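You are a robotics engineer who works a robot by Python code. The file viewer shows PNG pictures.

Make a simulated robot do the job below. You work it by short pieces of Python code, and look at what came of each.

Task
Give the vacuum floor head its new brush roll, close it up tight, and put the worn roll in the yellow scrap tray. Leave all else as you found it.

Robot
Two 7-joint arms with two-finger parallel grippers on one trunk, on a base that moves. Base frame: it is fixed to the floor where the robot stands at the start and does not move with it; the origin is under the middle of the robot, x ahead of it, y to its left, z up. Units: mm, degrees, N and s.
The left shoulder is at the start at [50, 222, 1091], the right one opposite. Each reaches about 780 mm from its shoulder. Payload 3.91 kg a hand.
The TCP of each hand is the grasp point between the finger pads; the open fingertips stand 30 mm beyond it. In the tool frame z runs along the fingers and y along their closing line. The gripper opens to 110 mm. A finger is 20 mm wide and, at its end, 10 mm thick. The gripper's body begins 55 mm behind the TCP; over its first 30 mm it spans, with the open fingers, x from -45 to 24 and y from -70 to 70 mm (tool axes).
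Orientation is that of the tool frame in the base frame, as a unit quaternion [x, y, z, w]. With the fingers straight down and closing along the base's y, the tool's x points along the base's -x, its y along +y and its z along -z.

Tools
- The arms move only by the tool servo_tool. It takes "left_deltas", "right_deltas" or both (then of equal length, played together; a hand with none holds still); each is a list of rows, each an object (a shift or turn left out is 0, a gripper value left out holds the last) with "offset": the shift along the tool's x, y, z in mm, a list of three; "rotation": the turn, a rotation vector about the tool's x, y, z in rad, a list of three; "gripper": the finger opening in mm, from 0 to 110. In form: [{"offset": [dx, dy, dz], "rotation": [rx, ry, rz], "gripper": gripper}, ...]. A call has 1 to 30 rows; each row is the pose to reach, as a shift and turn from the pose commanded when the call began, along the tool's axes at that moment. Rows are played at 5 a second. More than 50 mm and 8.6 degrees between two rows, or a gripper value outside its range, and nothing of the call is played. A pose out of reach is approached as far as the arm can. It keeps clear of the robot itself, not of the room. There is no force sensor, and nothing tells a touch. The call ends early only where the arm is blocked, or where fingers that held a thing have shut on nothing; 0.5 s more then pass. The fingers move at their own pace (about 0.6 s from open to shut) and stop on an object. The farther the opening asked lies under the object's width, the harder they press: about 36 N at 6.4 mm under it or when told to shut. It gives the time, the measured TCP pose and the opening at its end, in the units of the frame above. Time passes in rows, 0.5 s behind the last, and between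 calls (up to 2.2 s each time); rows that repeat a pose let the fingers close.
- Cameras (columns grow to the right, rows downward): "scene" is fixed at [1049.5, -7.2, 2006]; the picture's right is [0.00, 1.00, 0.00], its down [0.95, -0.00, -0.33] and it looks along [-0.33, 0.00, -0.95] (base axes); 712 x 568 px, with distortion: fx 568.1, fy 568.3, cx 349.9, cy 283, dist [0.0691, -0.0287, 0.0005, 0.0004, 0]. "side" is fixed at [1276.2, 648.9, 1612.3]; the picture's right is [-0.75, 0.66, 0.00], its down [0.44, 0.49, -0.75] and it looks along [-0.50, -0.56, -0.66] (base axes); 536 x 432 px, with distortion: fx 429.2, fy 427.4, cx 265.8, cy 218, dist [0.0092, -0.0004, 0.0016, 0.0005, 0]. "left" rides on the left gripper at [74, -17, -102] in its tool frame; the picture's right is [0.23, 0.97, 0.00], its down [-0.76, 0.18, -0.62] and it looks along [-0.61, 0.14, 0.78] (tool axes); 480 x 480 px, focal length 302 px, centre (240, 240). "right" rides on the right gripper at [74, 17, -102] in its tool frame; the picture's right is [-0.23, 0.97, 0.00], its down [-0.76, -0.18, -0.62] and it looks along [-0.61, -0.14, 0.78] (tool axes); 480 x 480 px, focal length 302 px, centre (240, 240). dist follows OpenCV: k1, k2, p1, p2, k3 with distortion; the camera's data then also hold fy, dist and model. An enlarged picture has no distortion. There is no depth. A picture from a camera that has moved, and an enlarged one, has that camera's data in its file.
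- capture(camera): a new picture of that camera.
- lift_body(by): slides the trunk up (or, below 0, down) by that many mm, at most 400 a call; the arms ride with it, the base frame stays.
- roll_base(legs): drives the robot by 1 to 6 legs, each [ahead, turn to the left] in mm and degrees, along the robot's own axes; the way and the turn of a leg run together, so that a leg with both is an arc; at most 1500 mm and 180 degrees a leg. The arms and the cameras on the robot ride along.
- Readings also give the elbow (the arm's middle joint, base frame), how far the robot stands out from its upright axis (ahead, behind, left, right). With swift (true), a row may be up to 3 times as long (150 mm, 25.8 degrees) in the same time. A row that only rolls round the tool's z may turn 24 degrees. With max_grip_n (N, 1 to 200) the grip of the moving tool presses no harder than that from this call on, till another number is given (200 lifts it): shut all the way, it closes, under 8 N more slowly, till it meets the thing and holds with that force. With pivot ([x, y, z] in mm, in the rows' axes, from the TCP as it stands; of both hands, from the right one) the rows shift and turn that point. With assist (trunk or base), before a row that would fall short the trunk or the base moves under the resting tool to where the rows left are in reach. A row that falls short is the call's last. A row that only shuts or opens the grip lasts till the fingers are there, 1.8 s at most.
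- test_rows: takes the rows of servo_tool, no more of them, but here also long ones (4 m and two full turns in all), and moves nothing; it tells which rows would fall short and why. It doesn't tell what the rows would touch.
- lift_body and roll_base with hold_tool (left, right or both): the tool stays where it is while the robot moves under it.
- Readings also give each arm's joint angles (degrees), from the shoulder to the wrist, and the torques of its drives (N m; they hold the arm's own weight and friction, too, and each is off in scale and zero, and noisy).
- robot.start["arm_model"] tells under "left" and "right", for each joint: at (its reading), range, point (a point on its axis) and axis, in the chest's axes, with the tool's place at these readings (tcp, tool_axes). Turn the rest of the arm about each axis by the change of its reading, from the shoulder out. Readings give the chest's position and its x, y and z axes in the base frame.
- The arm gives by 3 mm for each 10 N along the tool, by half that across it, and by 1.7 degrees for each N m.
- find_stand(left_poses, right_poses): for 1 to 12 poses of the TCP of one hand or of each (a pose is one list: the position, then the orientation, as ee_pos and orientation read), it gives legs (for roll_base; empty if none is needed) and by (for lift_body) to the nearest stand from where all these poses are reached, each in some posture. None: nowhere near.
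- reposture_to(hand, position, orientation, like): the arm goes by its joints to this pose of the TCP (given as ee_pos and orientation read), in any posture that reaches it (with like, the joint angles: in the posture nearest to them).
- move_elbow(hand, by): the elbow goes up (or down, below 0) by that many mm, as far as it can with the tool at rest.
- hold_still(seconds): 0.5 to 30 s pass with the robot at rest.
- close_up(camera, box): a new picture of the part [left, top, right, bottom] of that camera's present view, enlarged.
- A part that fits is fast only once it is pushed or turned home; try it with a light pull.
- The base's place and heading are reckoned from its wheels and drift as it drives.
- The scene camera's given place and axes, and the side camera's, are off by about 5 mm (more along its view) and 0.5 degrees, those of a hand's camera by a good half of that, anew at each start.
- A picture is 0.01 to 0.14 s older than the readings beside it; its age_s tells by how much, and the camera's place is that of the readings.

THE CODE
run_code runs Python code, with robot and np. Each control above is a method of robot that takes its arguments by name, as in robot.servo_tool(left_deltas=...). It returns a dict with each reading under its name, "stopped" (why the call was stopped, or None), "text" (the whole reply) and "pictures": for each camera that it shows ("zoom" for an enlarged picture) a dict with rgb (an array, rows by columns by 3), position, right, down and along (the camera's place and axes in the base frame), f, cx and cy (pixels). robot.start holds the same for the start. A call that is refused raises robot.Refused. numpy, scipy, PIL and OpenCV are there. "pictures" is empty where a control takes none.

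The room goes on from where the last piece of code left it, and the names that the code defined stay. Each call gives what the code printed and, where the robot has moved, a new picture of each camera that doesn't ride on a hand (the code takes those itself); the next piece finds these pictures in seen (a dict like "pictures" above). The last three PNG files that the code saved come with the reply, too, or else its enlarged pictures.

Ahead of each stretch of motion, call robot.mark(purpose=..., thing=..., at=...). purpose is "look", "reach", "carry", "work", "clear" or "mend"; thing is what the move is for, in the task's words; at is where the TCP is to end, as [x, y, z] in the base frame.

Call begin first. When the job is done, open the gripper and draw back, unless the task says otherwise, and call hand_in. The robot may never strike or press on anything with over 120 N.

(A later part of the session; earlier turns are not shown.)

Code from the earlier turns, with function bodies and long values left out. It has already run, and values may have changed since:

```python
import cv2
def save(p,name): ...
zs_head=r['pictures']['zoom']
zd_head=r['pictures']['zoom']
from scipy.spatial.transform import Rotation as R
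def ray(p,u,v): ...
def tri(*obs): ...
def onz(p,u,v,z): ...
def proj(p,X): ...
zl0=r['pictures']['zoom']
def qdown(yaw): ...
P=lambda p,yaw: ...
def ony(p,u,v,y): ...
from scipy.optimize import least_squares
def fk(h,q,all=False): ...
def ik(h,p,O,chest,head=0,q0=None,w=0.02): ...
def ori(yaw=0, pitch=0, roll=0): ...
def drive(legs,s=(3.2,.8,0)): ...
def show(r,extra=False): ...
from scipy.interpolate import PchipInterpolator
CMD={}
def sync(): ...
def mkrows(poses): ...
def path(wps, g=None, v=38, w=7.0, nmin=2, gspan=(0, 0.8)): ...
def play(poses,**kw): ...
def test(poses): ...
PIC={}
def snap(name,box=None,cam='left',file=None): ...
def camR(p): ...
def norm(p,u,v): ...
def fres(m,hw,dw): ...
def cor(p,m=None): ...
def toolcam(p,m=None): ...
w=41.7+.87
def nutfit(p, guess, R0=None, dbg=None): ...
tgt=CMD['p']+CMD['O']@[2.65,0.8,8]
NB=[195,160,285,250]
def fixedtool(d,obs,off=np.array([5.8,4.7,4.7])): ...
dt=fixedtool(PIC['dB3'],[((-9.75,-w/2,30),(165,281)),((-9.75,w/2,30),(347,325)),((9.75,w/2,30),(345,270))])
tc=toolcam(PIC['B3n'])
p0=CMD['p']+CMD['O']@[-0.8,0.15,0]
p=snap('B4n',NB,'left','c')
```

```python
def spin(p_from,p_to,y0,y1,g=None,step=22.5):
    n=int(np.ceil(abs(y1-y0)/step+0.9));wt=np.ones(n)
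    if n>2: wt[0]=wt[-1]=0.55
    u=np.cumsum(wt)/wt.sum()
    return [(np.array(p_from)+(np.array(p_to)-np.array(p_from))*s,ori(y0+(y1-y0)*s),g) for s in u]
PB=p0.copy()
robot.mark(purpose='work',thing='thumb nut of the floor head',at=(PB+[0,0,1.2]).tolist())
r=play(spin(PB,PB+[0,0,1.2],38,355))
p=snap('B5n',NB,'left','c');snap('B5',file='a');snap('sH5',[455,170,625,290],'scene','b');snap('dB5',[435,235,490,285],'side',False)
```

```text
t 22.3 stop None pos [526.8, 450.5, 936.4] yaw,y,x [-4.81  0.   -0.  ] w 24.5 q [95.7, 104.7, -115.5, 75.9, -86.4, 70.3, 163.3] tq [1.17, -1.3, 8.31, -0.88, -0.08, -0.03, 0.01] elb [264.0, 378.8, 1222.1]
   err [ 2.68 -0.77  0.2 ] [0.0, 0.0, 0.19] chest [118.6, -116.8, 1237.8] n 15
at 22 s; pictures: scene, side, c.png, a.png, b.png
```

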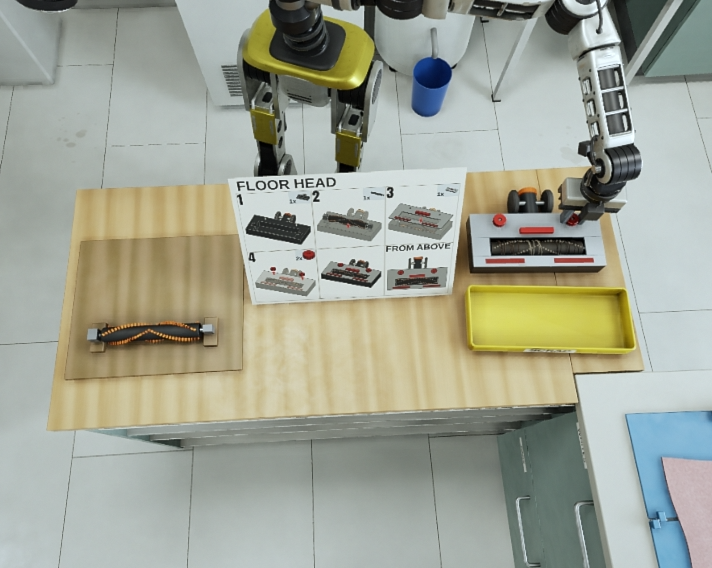

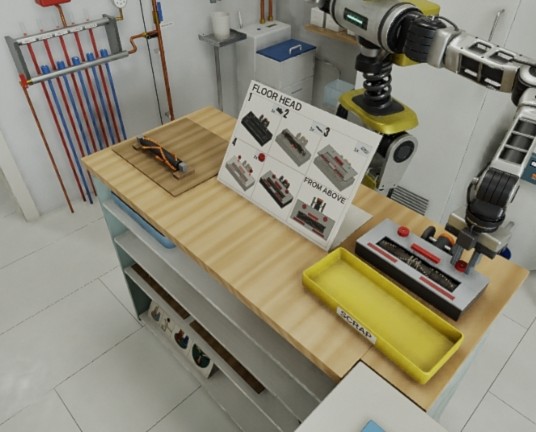

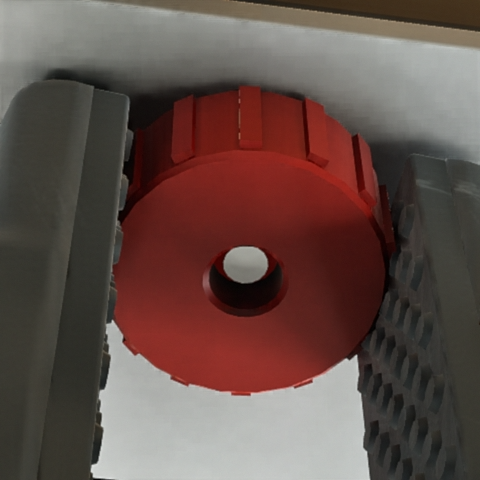

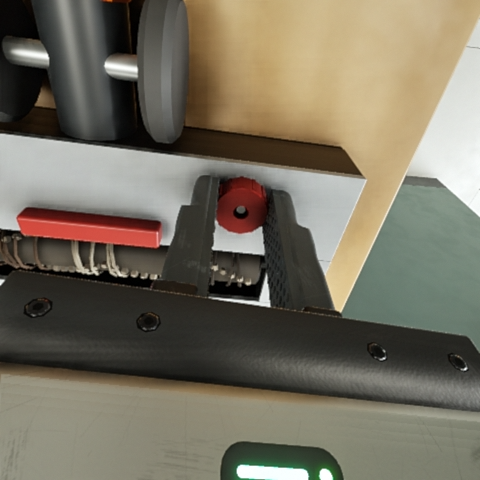

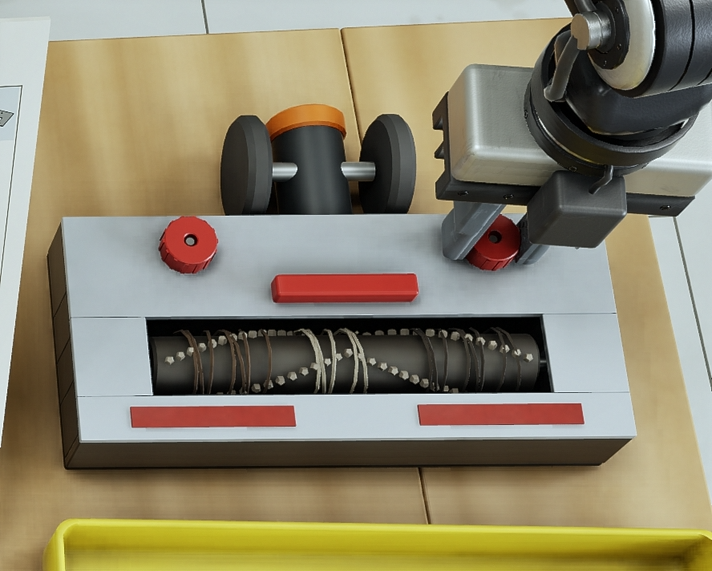

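```python
def unstroke(P0,z0,ylo,yhi,pull=2.0,name='thumb nut of the floor head'):
    # now at yhi, gripping; z0 = rise of the nut so far
    a=P0+[0,0,z0];dz=(yhi-ylo)/360
    robot.mark(purpose='work',thing=name,at=a.tolist())
    play([(a,ori(yhi),None),(a,ori(yhi),36)][(0 if CMD['p'][2]-a[2]>0.6 else 1):]+spin(a,a,yhi,ylo)+[(a,ori(ylo),0)])
    b=a+[0,0,dz]
    robot.mark(purpose='work',thing=name,at=(b+[0,0,pull]).tolist())
    play(spin(a,b,ylo,yhi)+([(b+[0,0,pull],ori(yhi),None)] if pull else []))
    return z0+dz
zB=unstroke(PB,0.95,25,355)
p=snap('B6n',NB,'left','c');snap('B6',file=False);snap('sH6',[455,170,625,290],'scene','b');snap('dB6',[435,235,490,285],'side','a')
```

```text
t 26.8 stop None pos [526.6, 450.4, 936.7] yaw,y,x [24.82 -0.27 -0.17] w 24.0 q [96.9, 105.1, -115.5, 76.1, -86.9, 71.2, -167.1] tq [1.77, -1.05, 7.92, -0.22, 0.06, -0.15, -0.06] elb [263.6, 377.6, 1218.8]
   err [ 2.48 -0.87  0.75] [-0.17, -0.27, -0.18] chest [119.1, -118.0, 1233.1] n 18
t 30.4 stop None pos [526.3, 452.2, 937.5] yaw,y,x [-5.04  0.01 -0.11] w 24.0 q [92.6, 104.8, -112.9, 76.6, -85.7, 70.1, 163.3] tq [1.94, -0.08, 10.18, -0.33, 0.01, 0.05, -0.04] elb [265.9, 378.0, 1225.9]
   err [ 2.18  0.93 -1.37] [-0.11, 0.0, -0.04] chest [119.8, -115.3, 1236.1] n 17
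at 30 s; pictures: scene, side, c.png, b.png, a.png
```

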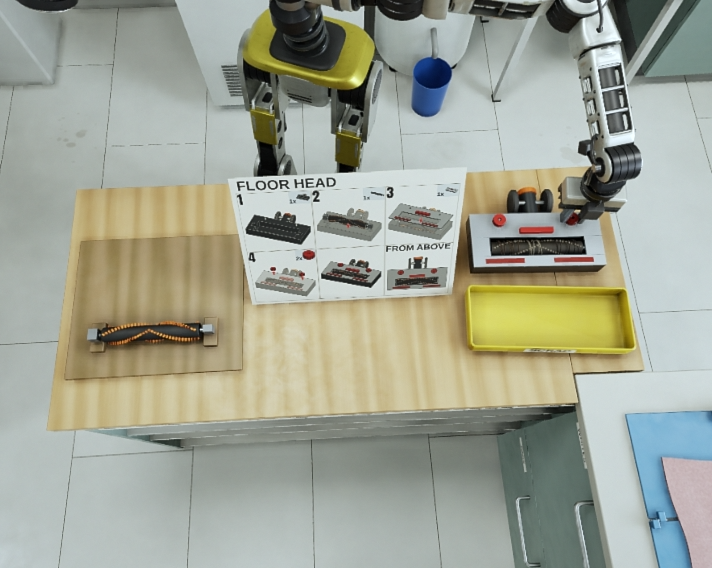

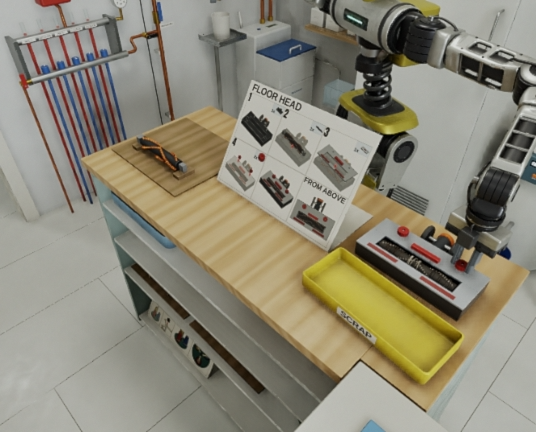

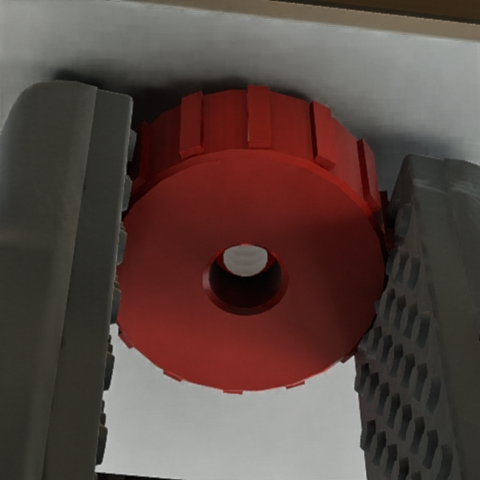

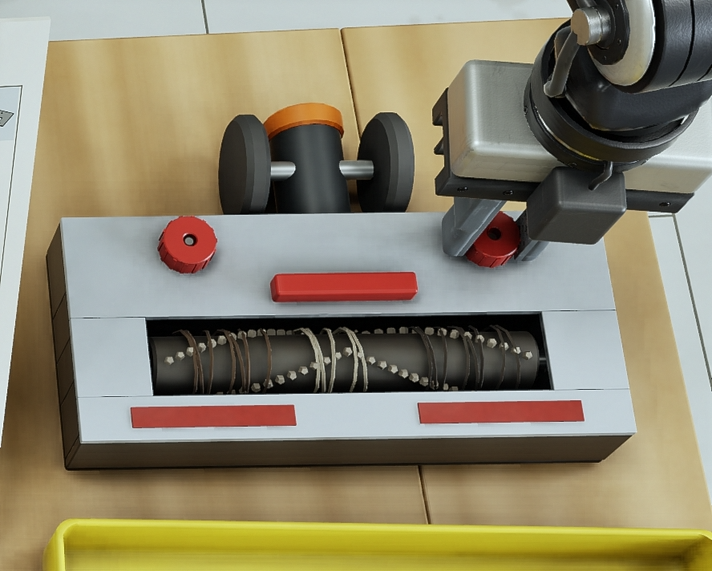

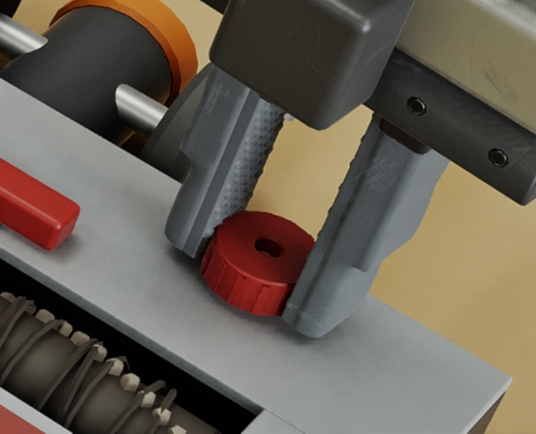

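```python
zB=unstroke(PB,zB,25,355)
p=snap('B7n',NB,'left','c');snap('B7',file=False);snap('sH7',[455,170,625,290],'scene','b');snap('dB7',[435,235,490,285],'side','a')
```

```text
t 35.1 stop None pos [527.8, 451.2, 936.6] yaw,y,x [24.71 -0.02 -0.11] w 24.1 q [98.2, 105.2, -116.5, 76.1, -87.4, 71.3, -167.0] tq [1.3, -1.01, 7.54, -0.21, 0.12, -0.02, -0.04] elb [261.8, 376.3, 1217.6]
   err [ 3.68 -0.07 -0.27] [-0.11, -0.02, -0.29] chest [119.2, -114.6, 1236.3] n 19
t 38.8 stop None pos [527.2, 451.6, 938.8] yaw,y,x [-4.93 -0.11 -0.12] w 24.1 q [94.1, 104.8, -114.0, 76.3, -86.1, 70.3, 163.3] tq [1.41, 0.02, 8.24, -0.48, -0.09, 0.07, 0.01] elb [264.2, 374.6, 1227.7]
   err [ 3.08  0.33 -0.98] [-0.12, -0.11, 0.07] chest [119.1, -117.0, 1237.9] n 17
at 39 s; pictures: scene, side, c.png, b.png, a.png
```

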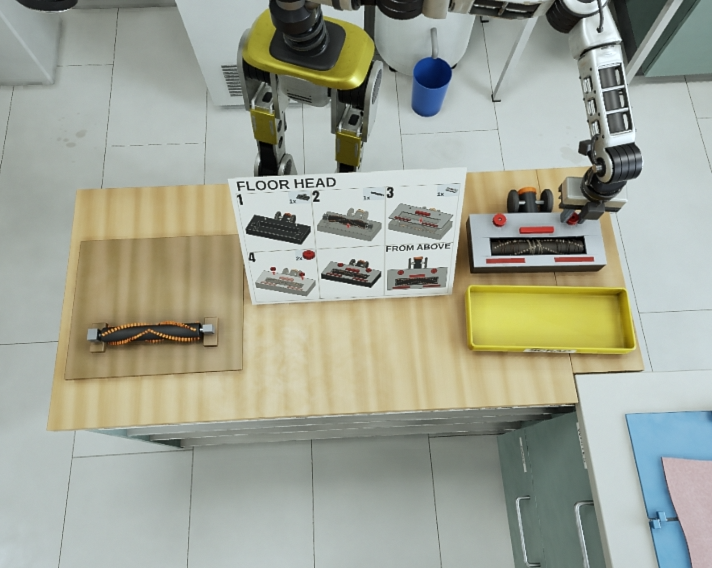

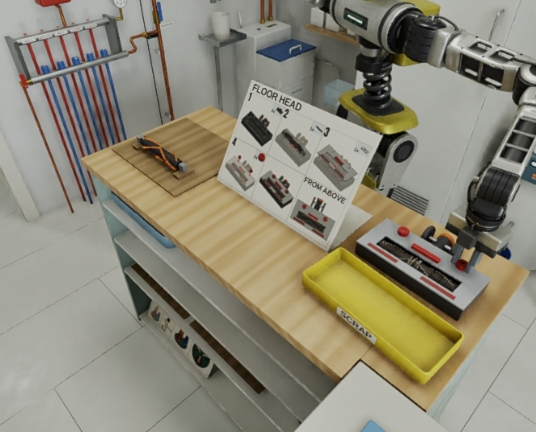

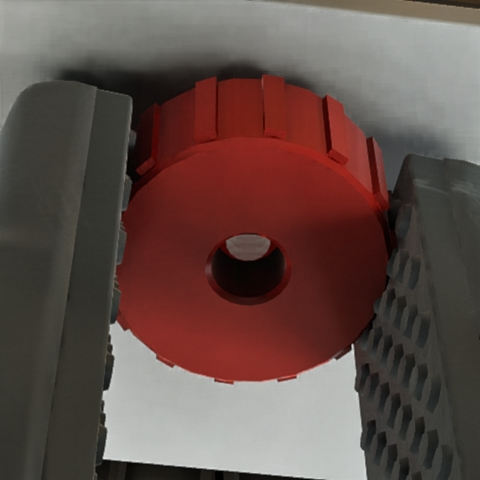

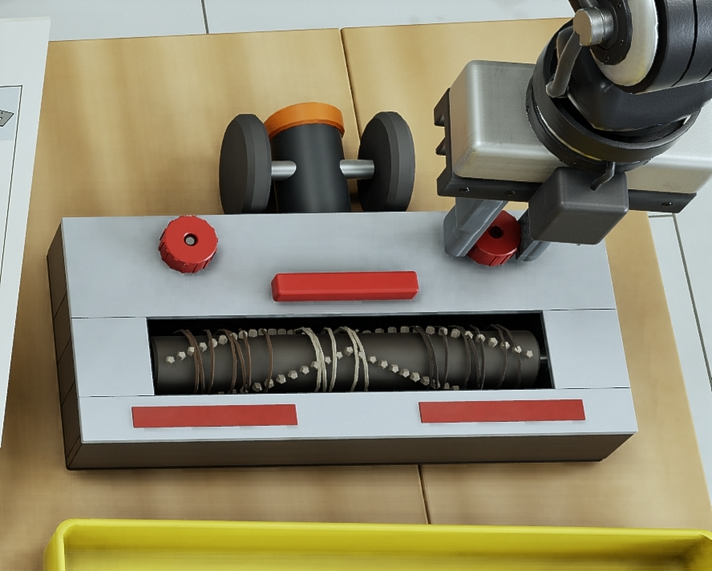

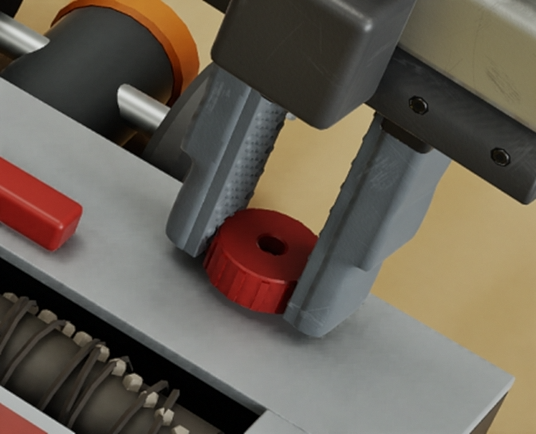

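```python
from scipy import ndimage as ndi
def redmask(p):
    im=p['rgb'].astype(float);return (im[...,0]>1.7*im[...,1]+4)&(im[...,0]>1.7*im[...,2]+4)&(im[...,1]<im[...,2]*1.5+12)
def nutblob(p,guess):
    m=ndi.binary_fill_holes(ndi.binary_closing(redmask(p),iterations=2));m=ndi.binary_opening(m,iterations=2)
    n,l,s,c=cv2.connectedComponentsWithStats(m.astype(np.uint8))
    i=min([i for i in range(1,n) if s[i,4]>300],key=lambda i:np.linalg.norm(c[i]-guess));return c[i],s[i,4],l==i
def nutmodel(cam,X,up,r=13.0,h=12):
    a=np.linspace(0,2*np.pi,72,endpoint=False);pts=[]
    for rr,dz in((r-.4,0),(r,.4),(r,h)):
        pts+=[proj(cam,np.array(X)+[rr*np.cos(t),rr*np.sin(t),-up*dz]) for t in a]
    M=cv2.moments(cv2.convexHull(np.array(pts,np.float32)));return np.array([M['m10'],M['m01']])/M['m00'],M['m00']
def nuttool(p,z=20):
    tc=toolcam(p);c,A,m=nutblob(p,proj(tc,[0,0,z+6]))
    s=least_squares(lambda x:nutmodel(tc,[x[0]-10,x[1]-10,z],-1)[0]-c,[10,10],diff_step=1e-2)
    X=np.r_[s.x-10,z];return X,np.sqrt(A/nutmodel(tc,X,-1)[1])
print(nuttool(PIC['B3n']),nuttool(PIC['B2f'],28),nuttool(PIC['B1f'],85))
def studgap(p):
    return None
```

```text
(array([-1.14,  0.27, 20.  ]), np.float64(0.9852293223748186)) (array([ 2.45,  0.84, 28.  ]), np.float64(0.979135522048264)) (array([ 8.99, -1.86, 85.  ]), np.float64(0.9762077396604184))
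at 39 s; pictures: none, as the robot has not moved
```

```python
def recentre(zt=20):
    p=snap('tmp',NB,'left',False);X,sc=nuttool(p,zt);print('   nut in tool',X,round(sc,3))
    d=CMD['O']@np.array([X[0]+0.15,X[1]-0.05,0]);d[2]=0
    assert np.linalg.norm(d)<4 and 0.93<sc<1.04
    return d
def unstroke(P0,z0,ylo,yhi,pull=2.0,name='thumb nut of the floor head'):
    a=P0+[0,0,z0];dz=(yhi-ylo)/360
    robot.mark(purpose='work',thing=name,at=a.tolist())
    play([(a,ori(yhi),36)]+spin(a,a,yhi,ylo))
    d=recentre();P0+=d;a=a+d;b=a+[0,0,dz]
    robot.mark(purpose='work',thing=name,at=(b+[0,0,pull]).tolist())
    play([(a,ori(ylo),None),(a,ori(ylo),0)]+spin(a,b,ylo,yhi)+([(b+[0,0,pull],ori(yhi),None)] if pull else []))
    return z0+dz
zB=unstroke(PB,zB,25,355)
p=snap('B8n',NB,'left','c');snap('B8',file=False);snap('sH8',[455,170,625,290],'scene','b');snap('dB8',[435,235,490,285],'side','a')
```

```text
t 42.6 stop None pos [525.6, 452.1, 938.9] yaw,y,x [24.6  -0.19 -0.31] w 36.0 q [94.6, 105.2, -113.5, 76.3, -86.4, 71.1, -167.2] tq [1.14, -1.53, 8.19, -0.44, 0.19, -0.02, -0.07] elb [265.0, 377.4, 1218.0]
   err [1.48 0.83 1.12] [-0.31, -0.19, -0.4] chest [118.9, -117.6, 1232.7] n 17
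   nut in tool [ 0.69 -0.56 20.  ] 0.985
t 47.0 stop None pos [526.3, 450.9, 942.0] yaw,y,x [-5.16  0.   -0.  ] w 24.3 q [96.1, 105.3, -114.6, 76.8, -87.3, 71.5, 163.7] tq [1.22, -1.01, 8.07, 0.11, -0.02, 0.09, -0.08] elb [261.9, 377.7, 1223.0]
   err [2.68 0.54 1.3 ] [0.0, 0.0, -0.16] chest [119.3, -116.3, 1236.1] n 19
at 47 s; pictures: scene, side, c.png, b.png, a.png
```

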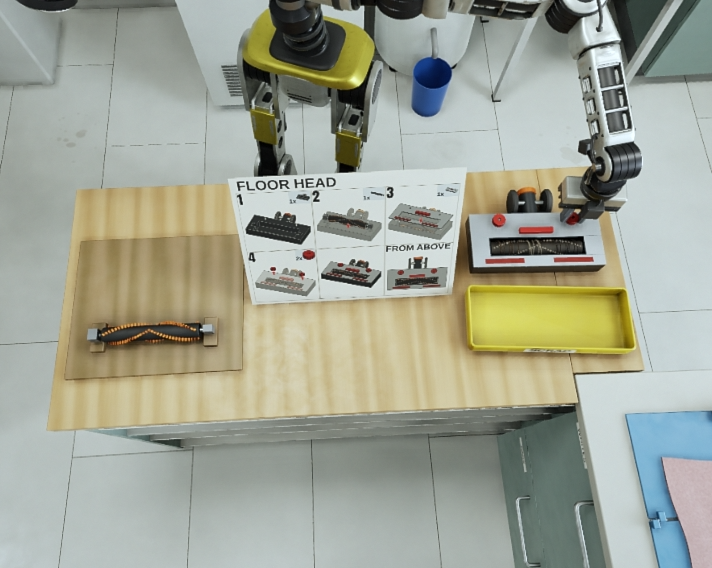

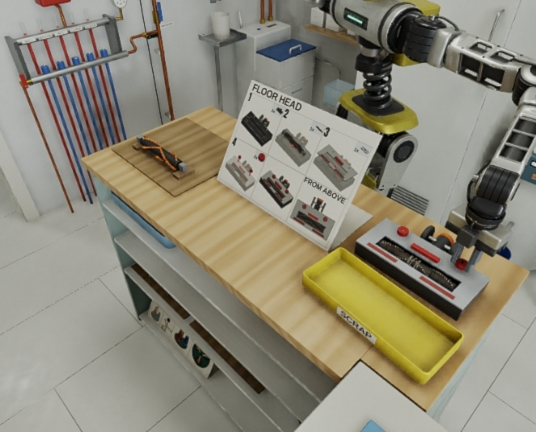

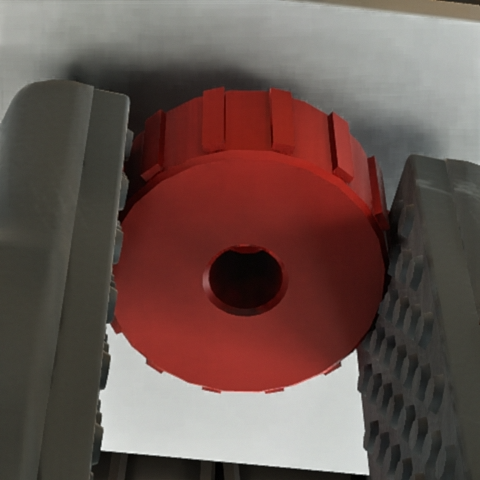

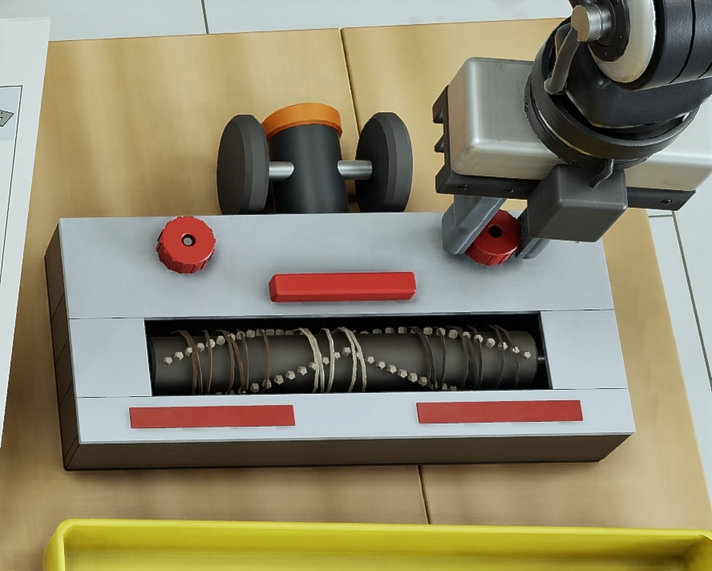

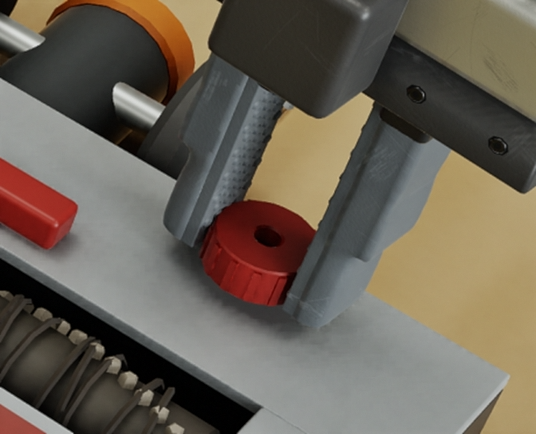

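```python
def onvert(p,u,v,xy):
    o,d=ray(p,u,v);t=((np.array(xy[:2])-o[:2])@d[:2])/(d[:2]@d[:2]);return o+t*d
c=cor(PIC['B1f']);top=onz(c,454,201,903.8);print(top,onvert(c,421,133,top))
c=cor(PIC['B5']);top=onz(c,366,178.5,903.8);print(top,onvert(c,341.5,147,top))
c=cor(zl0);top=onz(c,55,152,903);print(top,onvert(c,56,130,top))
top=onz(zd_head,389,348,909);print(top,onvert(zd_head,376,387,top))
top=onz(zs_head,636,432,909);print(top,onvert(zs_head,600,462,top))
```

```text
[507.47 509.03 903.8 ] [507.76 508.94 859.18]
[508.51 508.88 903.8 ] [509.25 508.25 862.09]
[511.32 244.02 903.  ] [511.   245.1  866.51]
[635.66 515.51 909.  ] [635.06 518.47 872.08]
[633.38 517.14 909.  ] [633.27 517.05 866.62]
at 47 s; pictures: none, as the robot has not moved
```

```python
CMD['yaw']=355.0
def ypath(wps,g=None,gat=0.0,v=32,w=19,nmin=2,start=None):
    # wps: (p, yaw[, pitch]); eased smooth path with unwrapped yaw
    s0=start or (CMD['p'],CMD['yaw'],CMD.get('pitch',0))
    W=np.array([np.r_[x[0],x[1],x[2] if len(x)>2 else 0] for x in [s0]+list(wps)],float)
    pure=np.ptp(W[:,4])<1e-6
    if not pure:w=min(w,7)
    c=[max(np.linalg.norm(b[:3]-a[:3])/v,np.linalg.norm(b[3:]-a[3:])/w,0.8) for a,b in zip(W[:-1],W[1:])]
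    s=np.r_[0,np.cumsum(c)];f=PchipInterpolator(s,W);n=max(nmin,int(np.ceil(s[-1]+1)))
    while True:
        wt=np.array([min(1,(i+1)/2.2,(n-i)/2.8) for i in range(n)]);u=np.clip(np.cumsum(wt)/wt.sum()*s[-1],0,s[-1]);Q=np.vstack([W[0],f(u)]);D=np.diff(Q,axis=0)
        if np.linalg.norm(D[:,:3],axis=1).max()<min(48,v*1.45) and np.linalg.norm(D[:,3:],axis=1).max()<(23.3 if pure else 8.3):break
        n+=1
    return [(q[:3],ori(q[3],q[4]),(g if g is not None and (i+1)/n>=gat else None),q[3],q[4]) for i,q in enumerate(Q[1:])]
def spin(p_from,p_to,y0,y1,g=None,step=22.5):
    n=int(np.ceil(abs(y1-y0)/step+0.9));wt=np.ones(n)
    if n>2: wt[0]=wt[-1]=0.55
    u=np.cumsum(wt)/wt.sum()
    return [row(np.array(p_from)+(np.array(p_to)-np.array(p_from))*s,y0+(y1-y0)*s,g) for s in u]
def row(p,yaw,g=None,pitch=0): return (np.array(p,float),ori(yaw,pitch),g,yaw,pitch)
_play=play;_test=test
def play(poses,**kw):
    r=_play([x[:3] for x in poses],**kw)
    if not r['stopped']: CMD['yaw']=poses[-1][3];CMD['pitch']=poses[-1][4]
    else: raise RuntimeError('stopped')
    return r
def test(poses): return _test([x[:3] for x in poses])
parkB=np.array([460,497,894.3])
pp=ypath([(PB+[0,0,16],350),([490,476,952],305),(parkB+[0,0,22],262),(parkB,250)],v=24)
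for x in pp:print(x[0],round(x[3]))
robot.mark(purpose='carry',thing='thumb nut of the floor head',at=parkB.tolist())
play(pp)
snap('PB1n',NB,'left','c');snap('PB1',file='a');snap('dPB1',[440,225,520,290],'side','b')
```

```text
[523.62 450.36 948.06] 353
[520.42 452.84 951.45] 343
[504.42 465.17 951.9 ] 323
[487.83 477.57 951.73] 302
[471.04 489.38 939.61] 282
[460.22 496.85 919.12] 264
[460.   497.   903.44] 254
[460.  497.  894.3] 250
Traceback (most recent call last):
  File "code30", line 33, in <module>
    play(pp)
    ~~~~^^^^
  File "code30", line 24, in play
    r=_play([x[:3] for x in poses],**kw)
  File "code13", line 33, in play
    r=robot.servo_tool(left_deltas=mkrows(poses),**kw);show(r)
Refused: row 2 steps farther than a row can; nothing moved
at 47 s; pictures: scene, side
```

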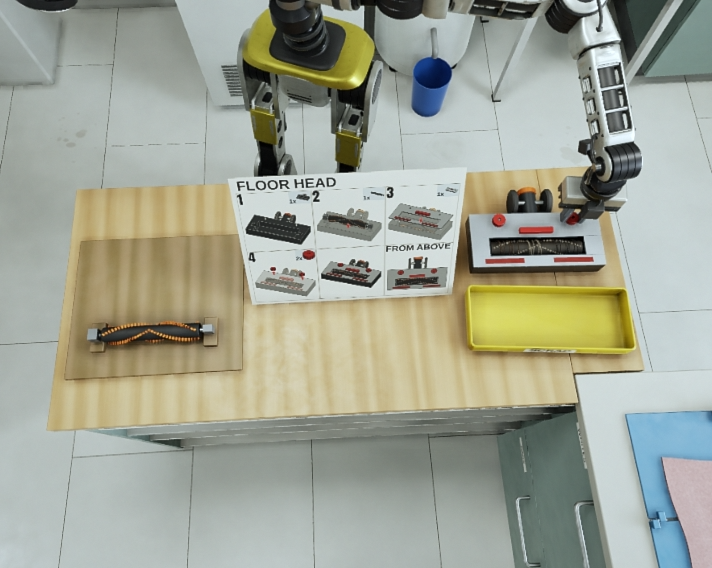

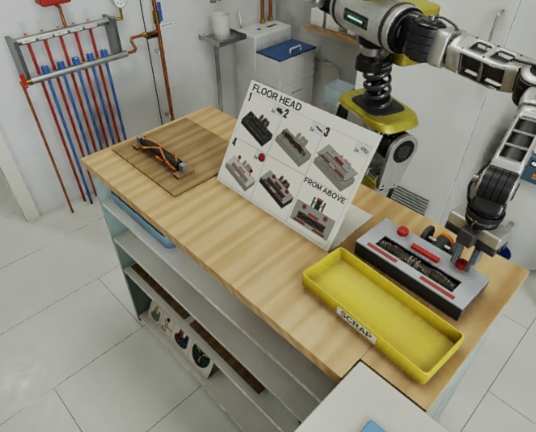

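```python
def ypath(wps,g=None,gat=0.0,v=32,w=7.6,wmax=8.4,nmin=2,start=None):
    s0=start or (CMD['p'],CMD['yaw'],CMD.get('pitch',0))
    W=np.array([np.r_[x[0],x[1],x[2] if len(x)>2 else 0] for x in [s0]+list(wps)],float)
    c=[max(np.linalg.norm(b[:3]-a[:3])/v,np.linalg.norm(b[3:]-a[3:])/w,1.0) for a,b in zip(W[:-1],W[1:])]
    s=np.r_[0,np.cumsum(c)];f=PchipInterpolator(s,W);n=max(nmin,int(np.ceil(s[-1]+1)))
    while True:
        wt=np.array([min(1,(i+1)/2.2,(n-i)/2.8) for i in range(n)]);u=np.clip(np.cumsum(wt)/wt.sum()*s[-1],0,s[-1]);Q=np.vstack([W[0],f(u)]);D=np.diff(Q,axis=0)
        if np.linalg.norm(D[:,:3],axis=1).max()<min(48,v*1.45) and np.linalg.norm(D[:,3:],axis=1).max()<wmax:break
        n+=1
    return [(q[:3],ori(q[3],q[4]),(g if g is not None and (i+1)/n>=gat else None),q[3],q[4]) for i,q in enumerate(Q[1:])]
def pr(pp):
    for x in pp:print(x[0].round(1),round(x[3]),round(x[4]),x[2])
pp=ypath([(PB+[0,0,20],345),([488,477,954],327),(parkB+[0,0,22],305),(parkB,295)],v=24)
pr(pp)
robot.mark(purpose='carry',thing='thumb nut of the floor head',at=parkB.tolist())
play(pp)
snap('PB1n',NB,'left','c');snap('PB1',file='a');snap('dPB1',[440,225,520,290],'side','b')
```

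```text
[523.6 450.4 947.9] 351 0 None
[523.4 450.5 955. ] 344 0 None
[509.1 461.3 954.7] 336 0 None
[489.4 475.9 954.1] 328 0 None
[475.9 485.7 947.3] 320 0 None
[464.  494.2 930.9] 312 0 None
[460.  497.  913.6] 304 0 None
[460. 497. 901.] 298 0 None
[460.  497.  894.3] 295 0 None
t 49.2 stop None pos [462.8, 497.1, 895.1] yaw,y,x [-65.09  -0.06   0.1 ] w 24.3 q [99.0, 111.3, -124.5, 71.6, -84.7, 64.1, 92.2] tq [-0.73, -1.26, 7.06, -0.18, -0.09, -0.14, 0.01] elb [233.2, 377.5, 1207.4]
   err [2.8 0.1 0.8] [0.1, -0.06, -0.09] chest [118.4, -116.6, 1234.2] n 9
at 49 s; pictures: scene, side, c.png, a.png, b.png
```

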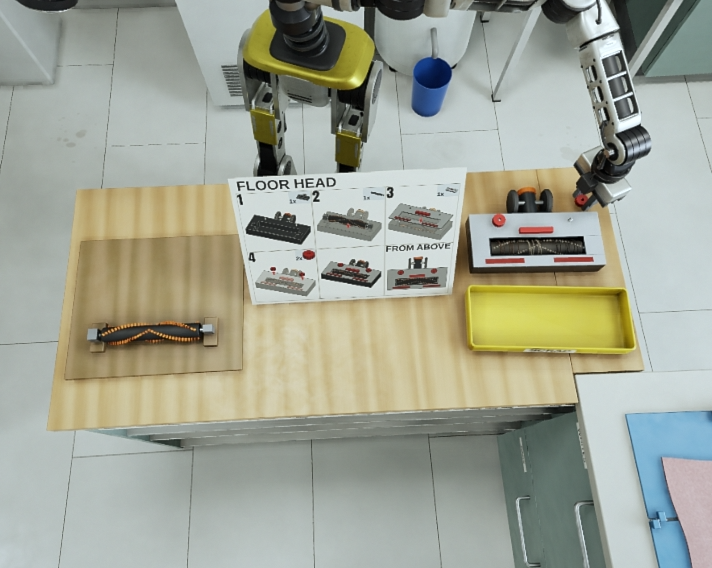

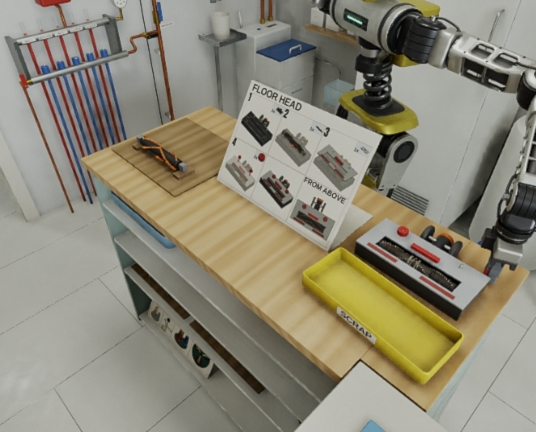

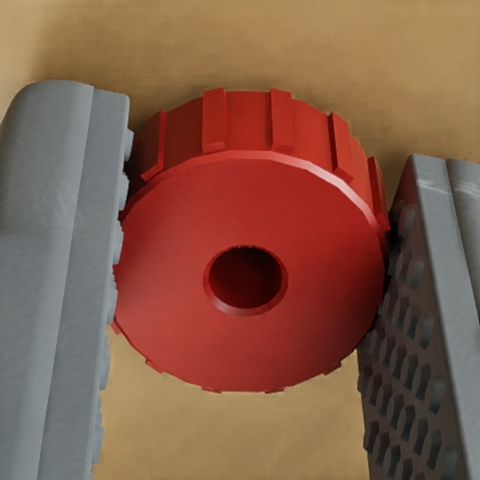

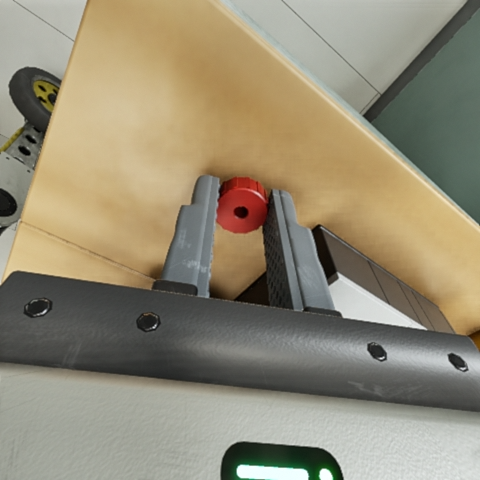

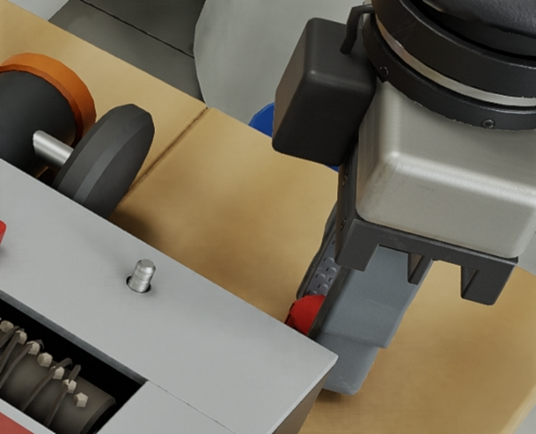

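```python
PA=np.array([525.2,301.2,935.0])
pp=[row(parkB,295,40)]+ypath([(parkB+[0,0,30],288),([468,485,975],245),([497,400,1000],150),(PA+[-3,10,50],40),(PA+[0,0,14],0)],v=30,w=18,wmax=21)
pr(pp);test(pp)
robot.mark(purpose='reach',thing='second thumb nut of the floor head',at=pp[-1][0].tolist())
r=play(pp,swift=True)
p=snap('A1f',[160,120,330,290],'left','c');snap('A1',file='a');snap('dA1',[378,200,433,250],'side','b');print(nuttool(p,34))
```

```text
[460.  497.  894.3] 295 0 40
[460.  497.  909.3] 292 0 None
[460.4 496.5 935. ] 283 0 None
[463.8 491.6 960.3] 264 0 None
[468.4 484.3 975.8] 243 0 None
[473.3 472.9 983.8] 225 0 None
[479.2 456.5 990.5] 206 0 None
[485.4 437.4 995.6] 188 0 None
[491.5 417.9 998.8] 169 0 None
[ 496.9  400.2 1000. ] 150 0 None
[501.9 383.5 999.6] 132 0 None
[507.  365.7 998.3] 113 0 None
[511.9 348.2 996.1] 94 0 None
[516.3 332.4 993.1] 76 0 None
[519.9 319.4 989.3] 57 0 None
[522.3 310.7 984.6] 39 0 None
[524.1 304.9 971.1] 20 0 None
[524.9 302.1 956.5] 7 0 None
[525.2 301.2 949. ] 0 0 None
19 left hand would fall short: row 12, 13, 14, 15, 16 (row 12: joint 2, 7 at its end (1 is at the shoulder); short by 5.0 mm and 49.0 degrees; another posture of the arm reaches the last pose; with assist the robot looks for a place from which the rows are in reach)
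t 53.7 stop None pos [528.7, 299.5, 949.1] yaw,y,x [ 0.   -0.11 -0.  ] w 40.5 q [88.8, 104.8, -107.7, 107.2, -95.6, 71.7, -159.4] tq [2.09, -0.18, 8.2, 0.26, 0.16, 0.04, -0.06] elb [266.0, 376.5, 1228.9]
   err [ 3.5 -1.7  0.1] [0.0, -0.11, 0.0] chest [118.3, -116.6, 1234.7] n 19
(array([-1.14,  0.33, 34.  ]), np.float64(0.9876569423212826))
at 54 s; pictures: scene, side, c.png, a.png, b.png
```

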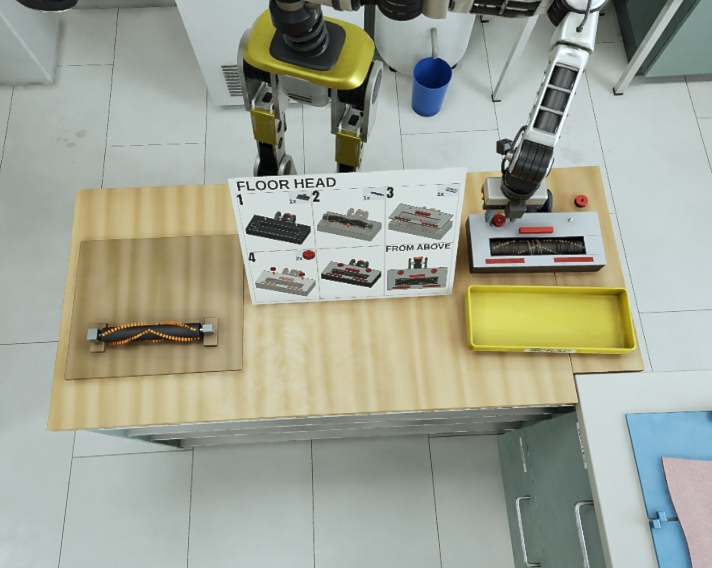

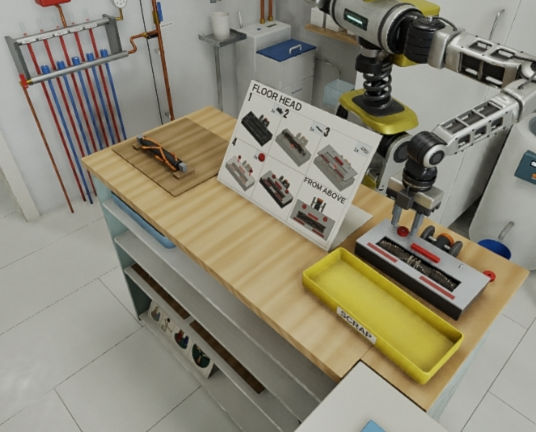

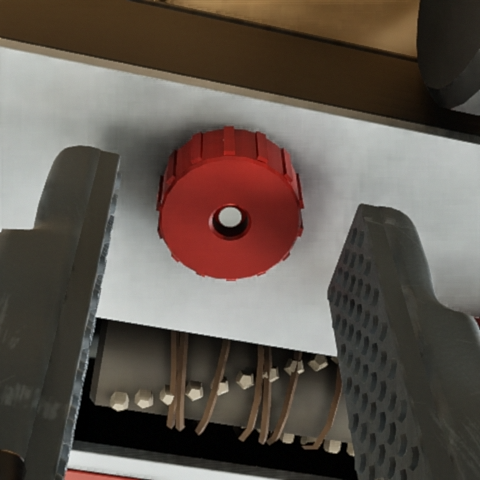

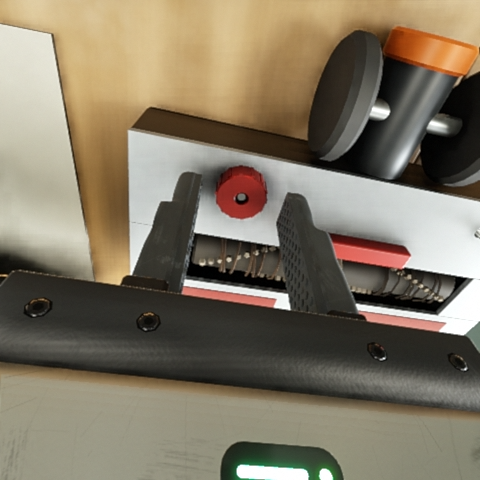

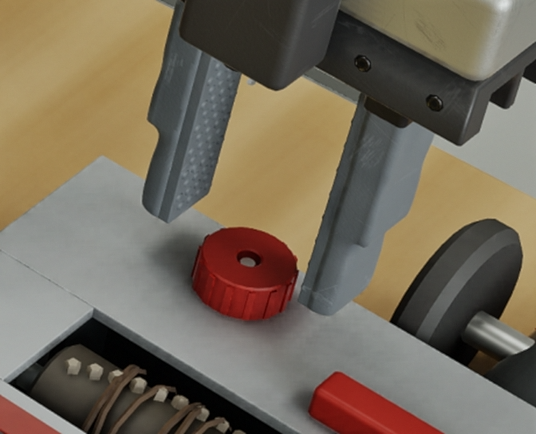

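```python
def mkrows(poses):
    rows=[];last=np.zeros(3)
    for p,O,g in poses:
        rv=R.from_matrix(CMD['O'].T@O).as_rotvec();a=np.linalg.norm(rv)
        if a>1e-6: rv=min([rv*(a+k*2*np.pi)/a for k in(-1,0,1)],key=lambda x:np.linalg.norm(x-last))
        last=rv
        d={'offset':[float(x) for x in CMD['O'].T@(np.array(p,float)-CMD['p'])],'rotation':[float(x) for x in rv]}
        if g is not None:d['gripper']=float(g)
        rows.append(d)
    return rows
def go(pp,**kw):
    t=test(pp)
    assert 'every row is in reach' in t['text']
    return play(pp,**kw)
w=40.5+.87
dt=fixedtool(PIC['dA1'],[((-9.75,-w/2,30),(165,224)),((9.75,-w/2,30),(210,191)),((-9.75,w/2,30),(298,302))])
X,res=tri((toolcam(PIC['A1f']),229,221),(dt,249,258));print(X,res)
assert abs(X[2]-34)<2.5
X=(X+np.array([-1.0,0.28,34]))/2
PA=CMD['p']+CMD['O']@(X-[0,0,20]);print(PA)
robot.mark(purpose='reach',thing='second thumb nut of the floor head',at=PA.tolist())
go(ypath([(PA,-7)],v=10,g=36))
p=snap('A2n',NB,'left','c');snap('dA2',[378,200,433,250],'side','b');print(nuttool(p,20))
```

```text
shift [[1.1870253874345735, 4.6770747476423935], [4.312379419164358, 2.7781647300530494], [6.795189530056518, 5.716800857625003]]
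[-0.75  0.3  33.72] [0.2, 0.2]
[526.07 301.49 935.14]
3 every row is in reach
t 54.6 stop None pos [527.7, 300.9, 936.2] yaw,y,x [-6.88  0.   -0.  ] w 35.3 q [87.3, 103.7, -109.1, 106.1, -95.7, 69.0, -166.3] tq [2.11, 0.16, 7.96, 0.66, -0.02, -0.08, -0.03] elb [269.7, 376.0, 1231.2]
   err [ 1.63 -0.59  1.06] [0.0, 0.0, 0.12] chest [118.4, -116.7, 1234.7] n 3
(array([-0.25, -0.34, 20.  ]), np.float64(0.9831808743488478))
at 55 s; pictures: scene, side, c.png, b.png
```

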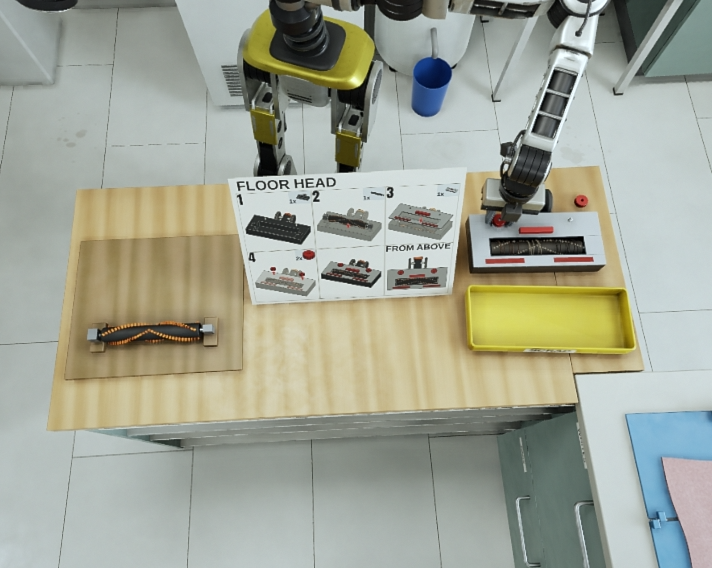

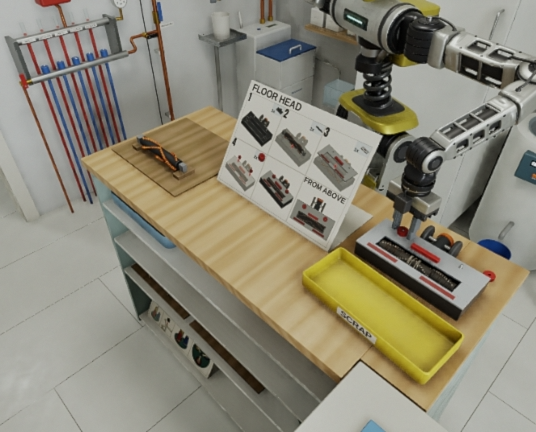

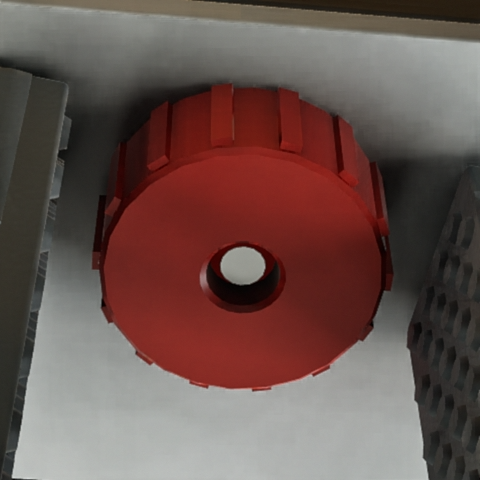

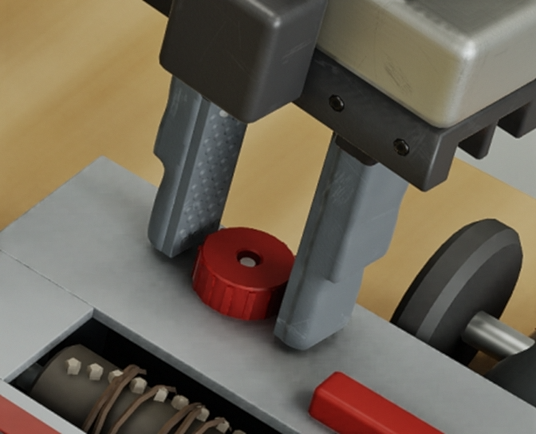

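```python
HB=[455,170,625,290]
def headshift(a,b,boxes=((60,395,200,480),(540,385,660,470))):
    out=[]
    for x0,y0,x1,y1 in boxes:
        A=cv2.cvtColor(a['rgb'],cv2.COLOR_RGB2GRAY).astype(np.float32);B=cv2.cvtColor(b['rgb'],cv2.COLOR_RGB2GRAY).astype(np.float32)
        m=cv2.matchTemplate(B[y0-40:y1+40,x0-40:x1+40],A[y0:y1,x0:x1],cv2.TM_CCOEFF_NORMED);_,v,_,l=cv2.minMaxLoc(m)
        out.append((l[0]-40,l[1]-40,round(v,2)))
    return out
h0=snap('sH9',HB,'scene',False)
PA+=recentre()
nm='second thumb nut of the floor head'
robot.mark(purpose='work',thing=nm,at=PA.tolist())
play([row(PA,-7),row(PA,-7,0),row(PA,-4),row(PA,0),row(PA,3)])
hs=headshift(h0,snap('tmp',HB,'scene',False));print(hs)
if max(abs(x) for s in hs for x in s[:2])<=4 and min(s[2] for s in hs)>.9:
    play(spin(PA,PA+[0,0,.92],3,325));zA=.92
snap('A3n',NB,'left','c');print(headshift(h0,snap('tmp',HB,'scene','b')))
```

```text
nut in tool [-0.25 -0.34 20.  ] 0.983
t 56.2 stop None pos [527.8, 300.9, 936.3] yaw,y,x [ 2.64 -0.23  0.01] w 24.4 q [86.7, 103.7, -108.6, 106.1, -95.5, 68.8, -156.8] tq [1.92, 1.01, 8.16, -0.55, -0.25, 0.08, 0.08] elb [272.9, 374.8, 1233.8]
   err [ 1.67 -0.2   1.16] [0.01, -0.23, -0.36] chest [118.4, -116.9, 1234.7] n 5
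[(1, 0, 0.99), (1, 0, 1.0)]
t 59.8 stop None pos [526.7, 301.2, 937.3] yaw,y,x [-35.02   0.29   0.21] w 24.6 q [93.3, 104.2, -113.4, 106.1, -96.8, 71.1, 165.5] tq [2.79, -0.96, 8.45, 0.89, 0.47, -0.3, -0.12] elb [266.1, 380.4, 1223.9]
   err [0.57 0.1  1.24] [0.21, 0.29, -0.02] chest [118.2, -116.6, 1234.7] n 16
[(0, -1, 0.99), (0, -1, 1.0)]
at 60 s; pictures: scene, side, c.png, b.png
```

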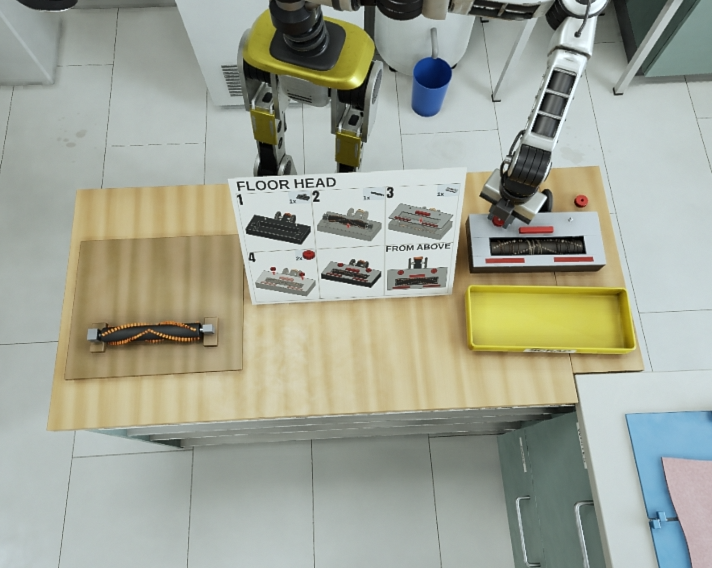

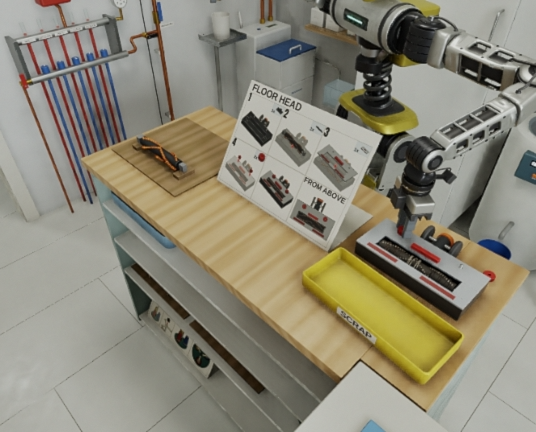

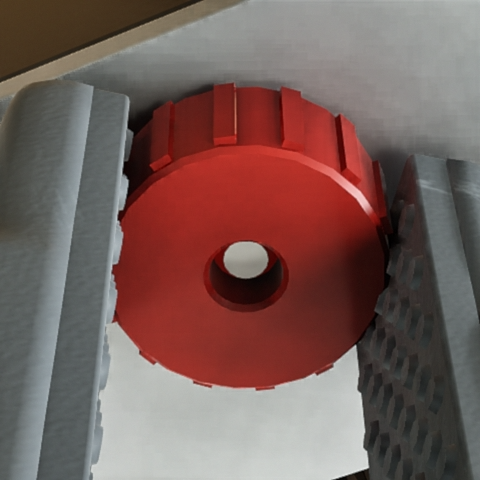

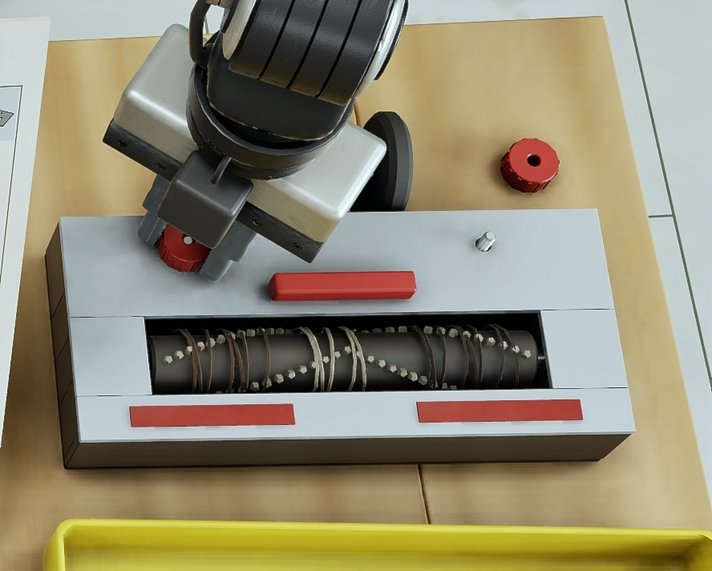

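```python
def unstroke(P0,z0,ylo,yhi,pull=2.0,name='thumb nut of the floor head'):
    a=P0+[0,0,z0];dz=(yhi-ylo)/360
    robot.mark(purpose='work',thing=name,at=a.tolist())
    play([row(a,yhi,36)]+spin(a,a,yhi,ylo))
    d=recentre();P0+=d;a=a+d;b=a+[0,0,dz]
    robot.mark(purpose='work',thing=name,at=(b+[0,0,pull]).tolist())
    play(([row(a,ylo)] if np.linalg.norm(d)>.5 else [])+[row(a,ylo,0)]+([row(a,ylo)] if np.linalg.norm(d)<=.5 else [])+spin(a,b,ylo,yhi)+([row(b+[0,0,pull],yhi)] if pull else []))
    return z0+dz
for k in range(3):
    zA=unstroke(PA,zA,-7,325,pull=(2.0 if k==2 else 0),name=nm)
    snap('A%dn'%(4+k),NB,'left','abc'[k]);hs=headshift(h0,snap('tmp',HB,'scene',False));print(hs)
    assert max(abs(x) for s in hs for x in s[:2])<=12
```

```text
t 63.9 stop None pos [527.1, 301.3, 937.4] yaw,y,x [-7.22 -0.35  0.09] w 35.3 q [86.3, 103.9, -107.9, 106.4, -95.6, 68.9, -166.7] tq [1.91, 0.97, 8.11, 0.42, 0.23, -0.08, -0.11] elb [268.5, 375.5, 1232.4]
   err [0.97 0.2  1.34] [0.09, -0.35, -0.22] chest [118.4, -116.7, 1234.0] n 17
   nut in tool [ 0.86 -0.63 20.  ] 0.981
t 68.1 stop None pos [526.3, 300.7, 938.0] yaw,y,x [-34.91   0.07   0.14] w 23.9 q [91.6, 104.4, -111.9, 106.5, -96.6, 70.7, 165.7] tq [1.16, -0.39, 6.89, 0.44, 0.06, 0.04, 0.05] elb [264.0, 376.5, 1225.9]
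   err [1.26 0.16 1.02] [0.14, 0.07, 0.09] chest [118.3, -116.9, 1234.7] n 18
[(-1, -3, 0.99), (-1, -1, 0.99)]
t 72.3 stop None pos [526.4, 300.3, 937.8] yaw,y,x [-7.11 -0.1  -0.24] w 35.6 q [86.0, 104.1, -107.5, 106.5, -95.3, 69.1, -166.5] tq [2.03, 0.4, 8.27, 0.13, 0.18, -0.05, -0.11] elb [267.2, 377.7, 1231.7]
   err [ 1.36 -0.24  0.82] [-0.24, -0.1, -0.11] chest [118.4, -116.7, 1233.8] n 17
   nut in tool [ 0.58  0.1  20.  ] 0.981
t 76.5 stop None pos [526.3, 300.7, 937.7] yaw,y,x [-35.17   0.07   0.14] w 24.2 q [92.8, 104.5, -112.8, 106.5, -96.8, 71.2, 165.4] tq [1.94, -0.61, 8.2, 0.42, 0.31, 0.05, 0.02] elb [268.1, 377.1, 1222.6]
   err [ 1.98  0.02 -0.2 ] [0.14, 0.07, -0.17] chest [118.4, -116.7, 1234.0] n 18
[(-1, -4, 0.99), (-1, -1, 0.99)]
t 80.6 stop None pos [526.2, 300.3, 937.8] yaw,y,x [-7.11 -0.11 -0.12] w 36.1 q [85.0, 103.9, -106.9, 106.5, -95.1, 68.6, -166.5] tq [2.12, 0.33, 7.81, 0.0, 0.14, -0.06, 0.01] elb [270.6, 377.9, 1232.7]
   err [ 1.88 -0.38 -0.1 ] [-0.12, -0.11, -0.11] chest [118.4, -116.7, 1234.7] n 17
   nut in tool [ 0.18  0.49 20.  ] 0.989
t 84.9 stop None pos [527.0, 301.4, 941.1] yaw,y,x [-35.02  -0.22  -0.07] w 24.6 q [94.0, 105.1, -113.5, 106.8, -97.0, 71.3, 165.1] tq [2.0, -0.91, 8.07, 0.63, 0.22, 0.06, -0.14] elb [262.1, 378.7, 1222.7]
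   err [2.96 0.25 0.27] [-0.07, -0.22, -0.02] chest [118.7, -116.0, 1235.8] n 19
[(1, -4, 0.99), (1, -1, 0.99)]
at 85 s; pictures: scene, side, a.png, b.png, c.png
```

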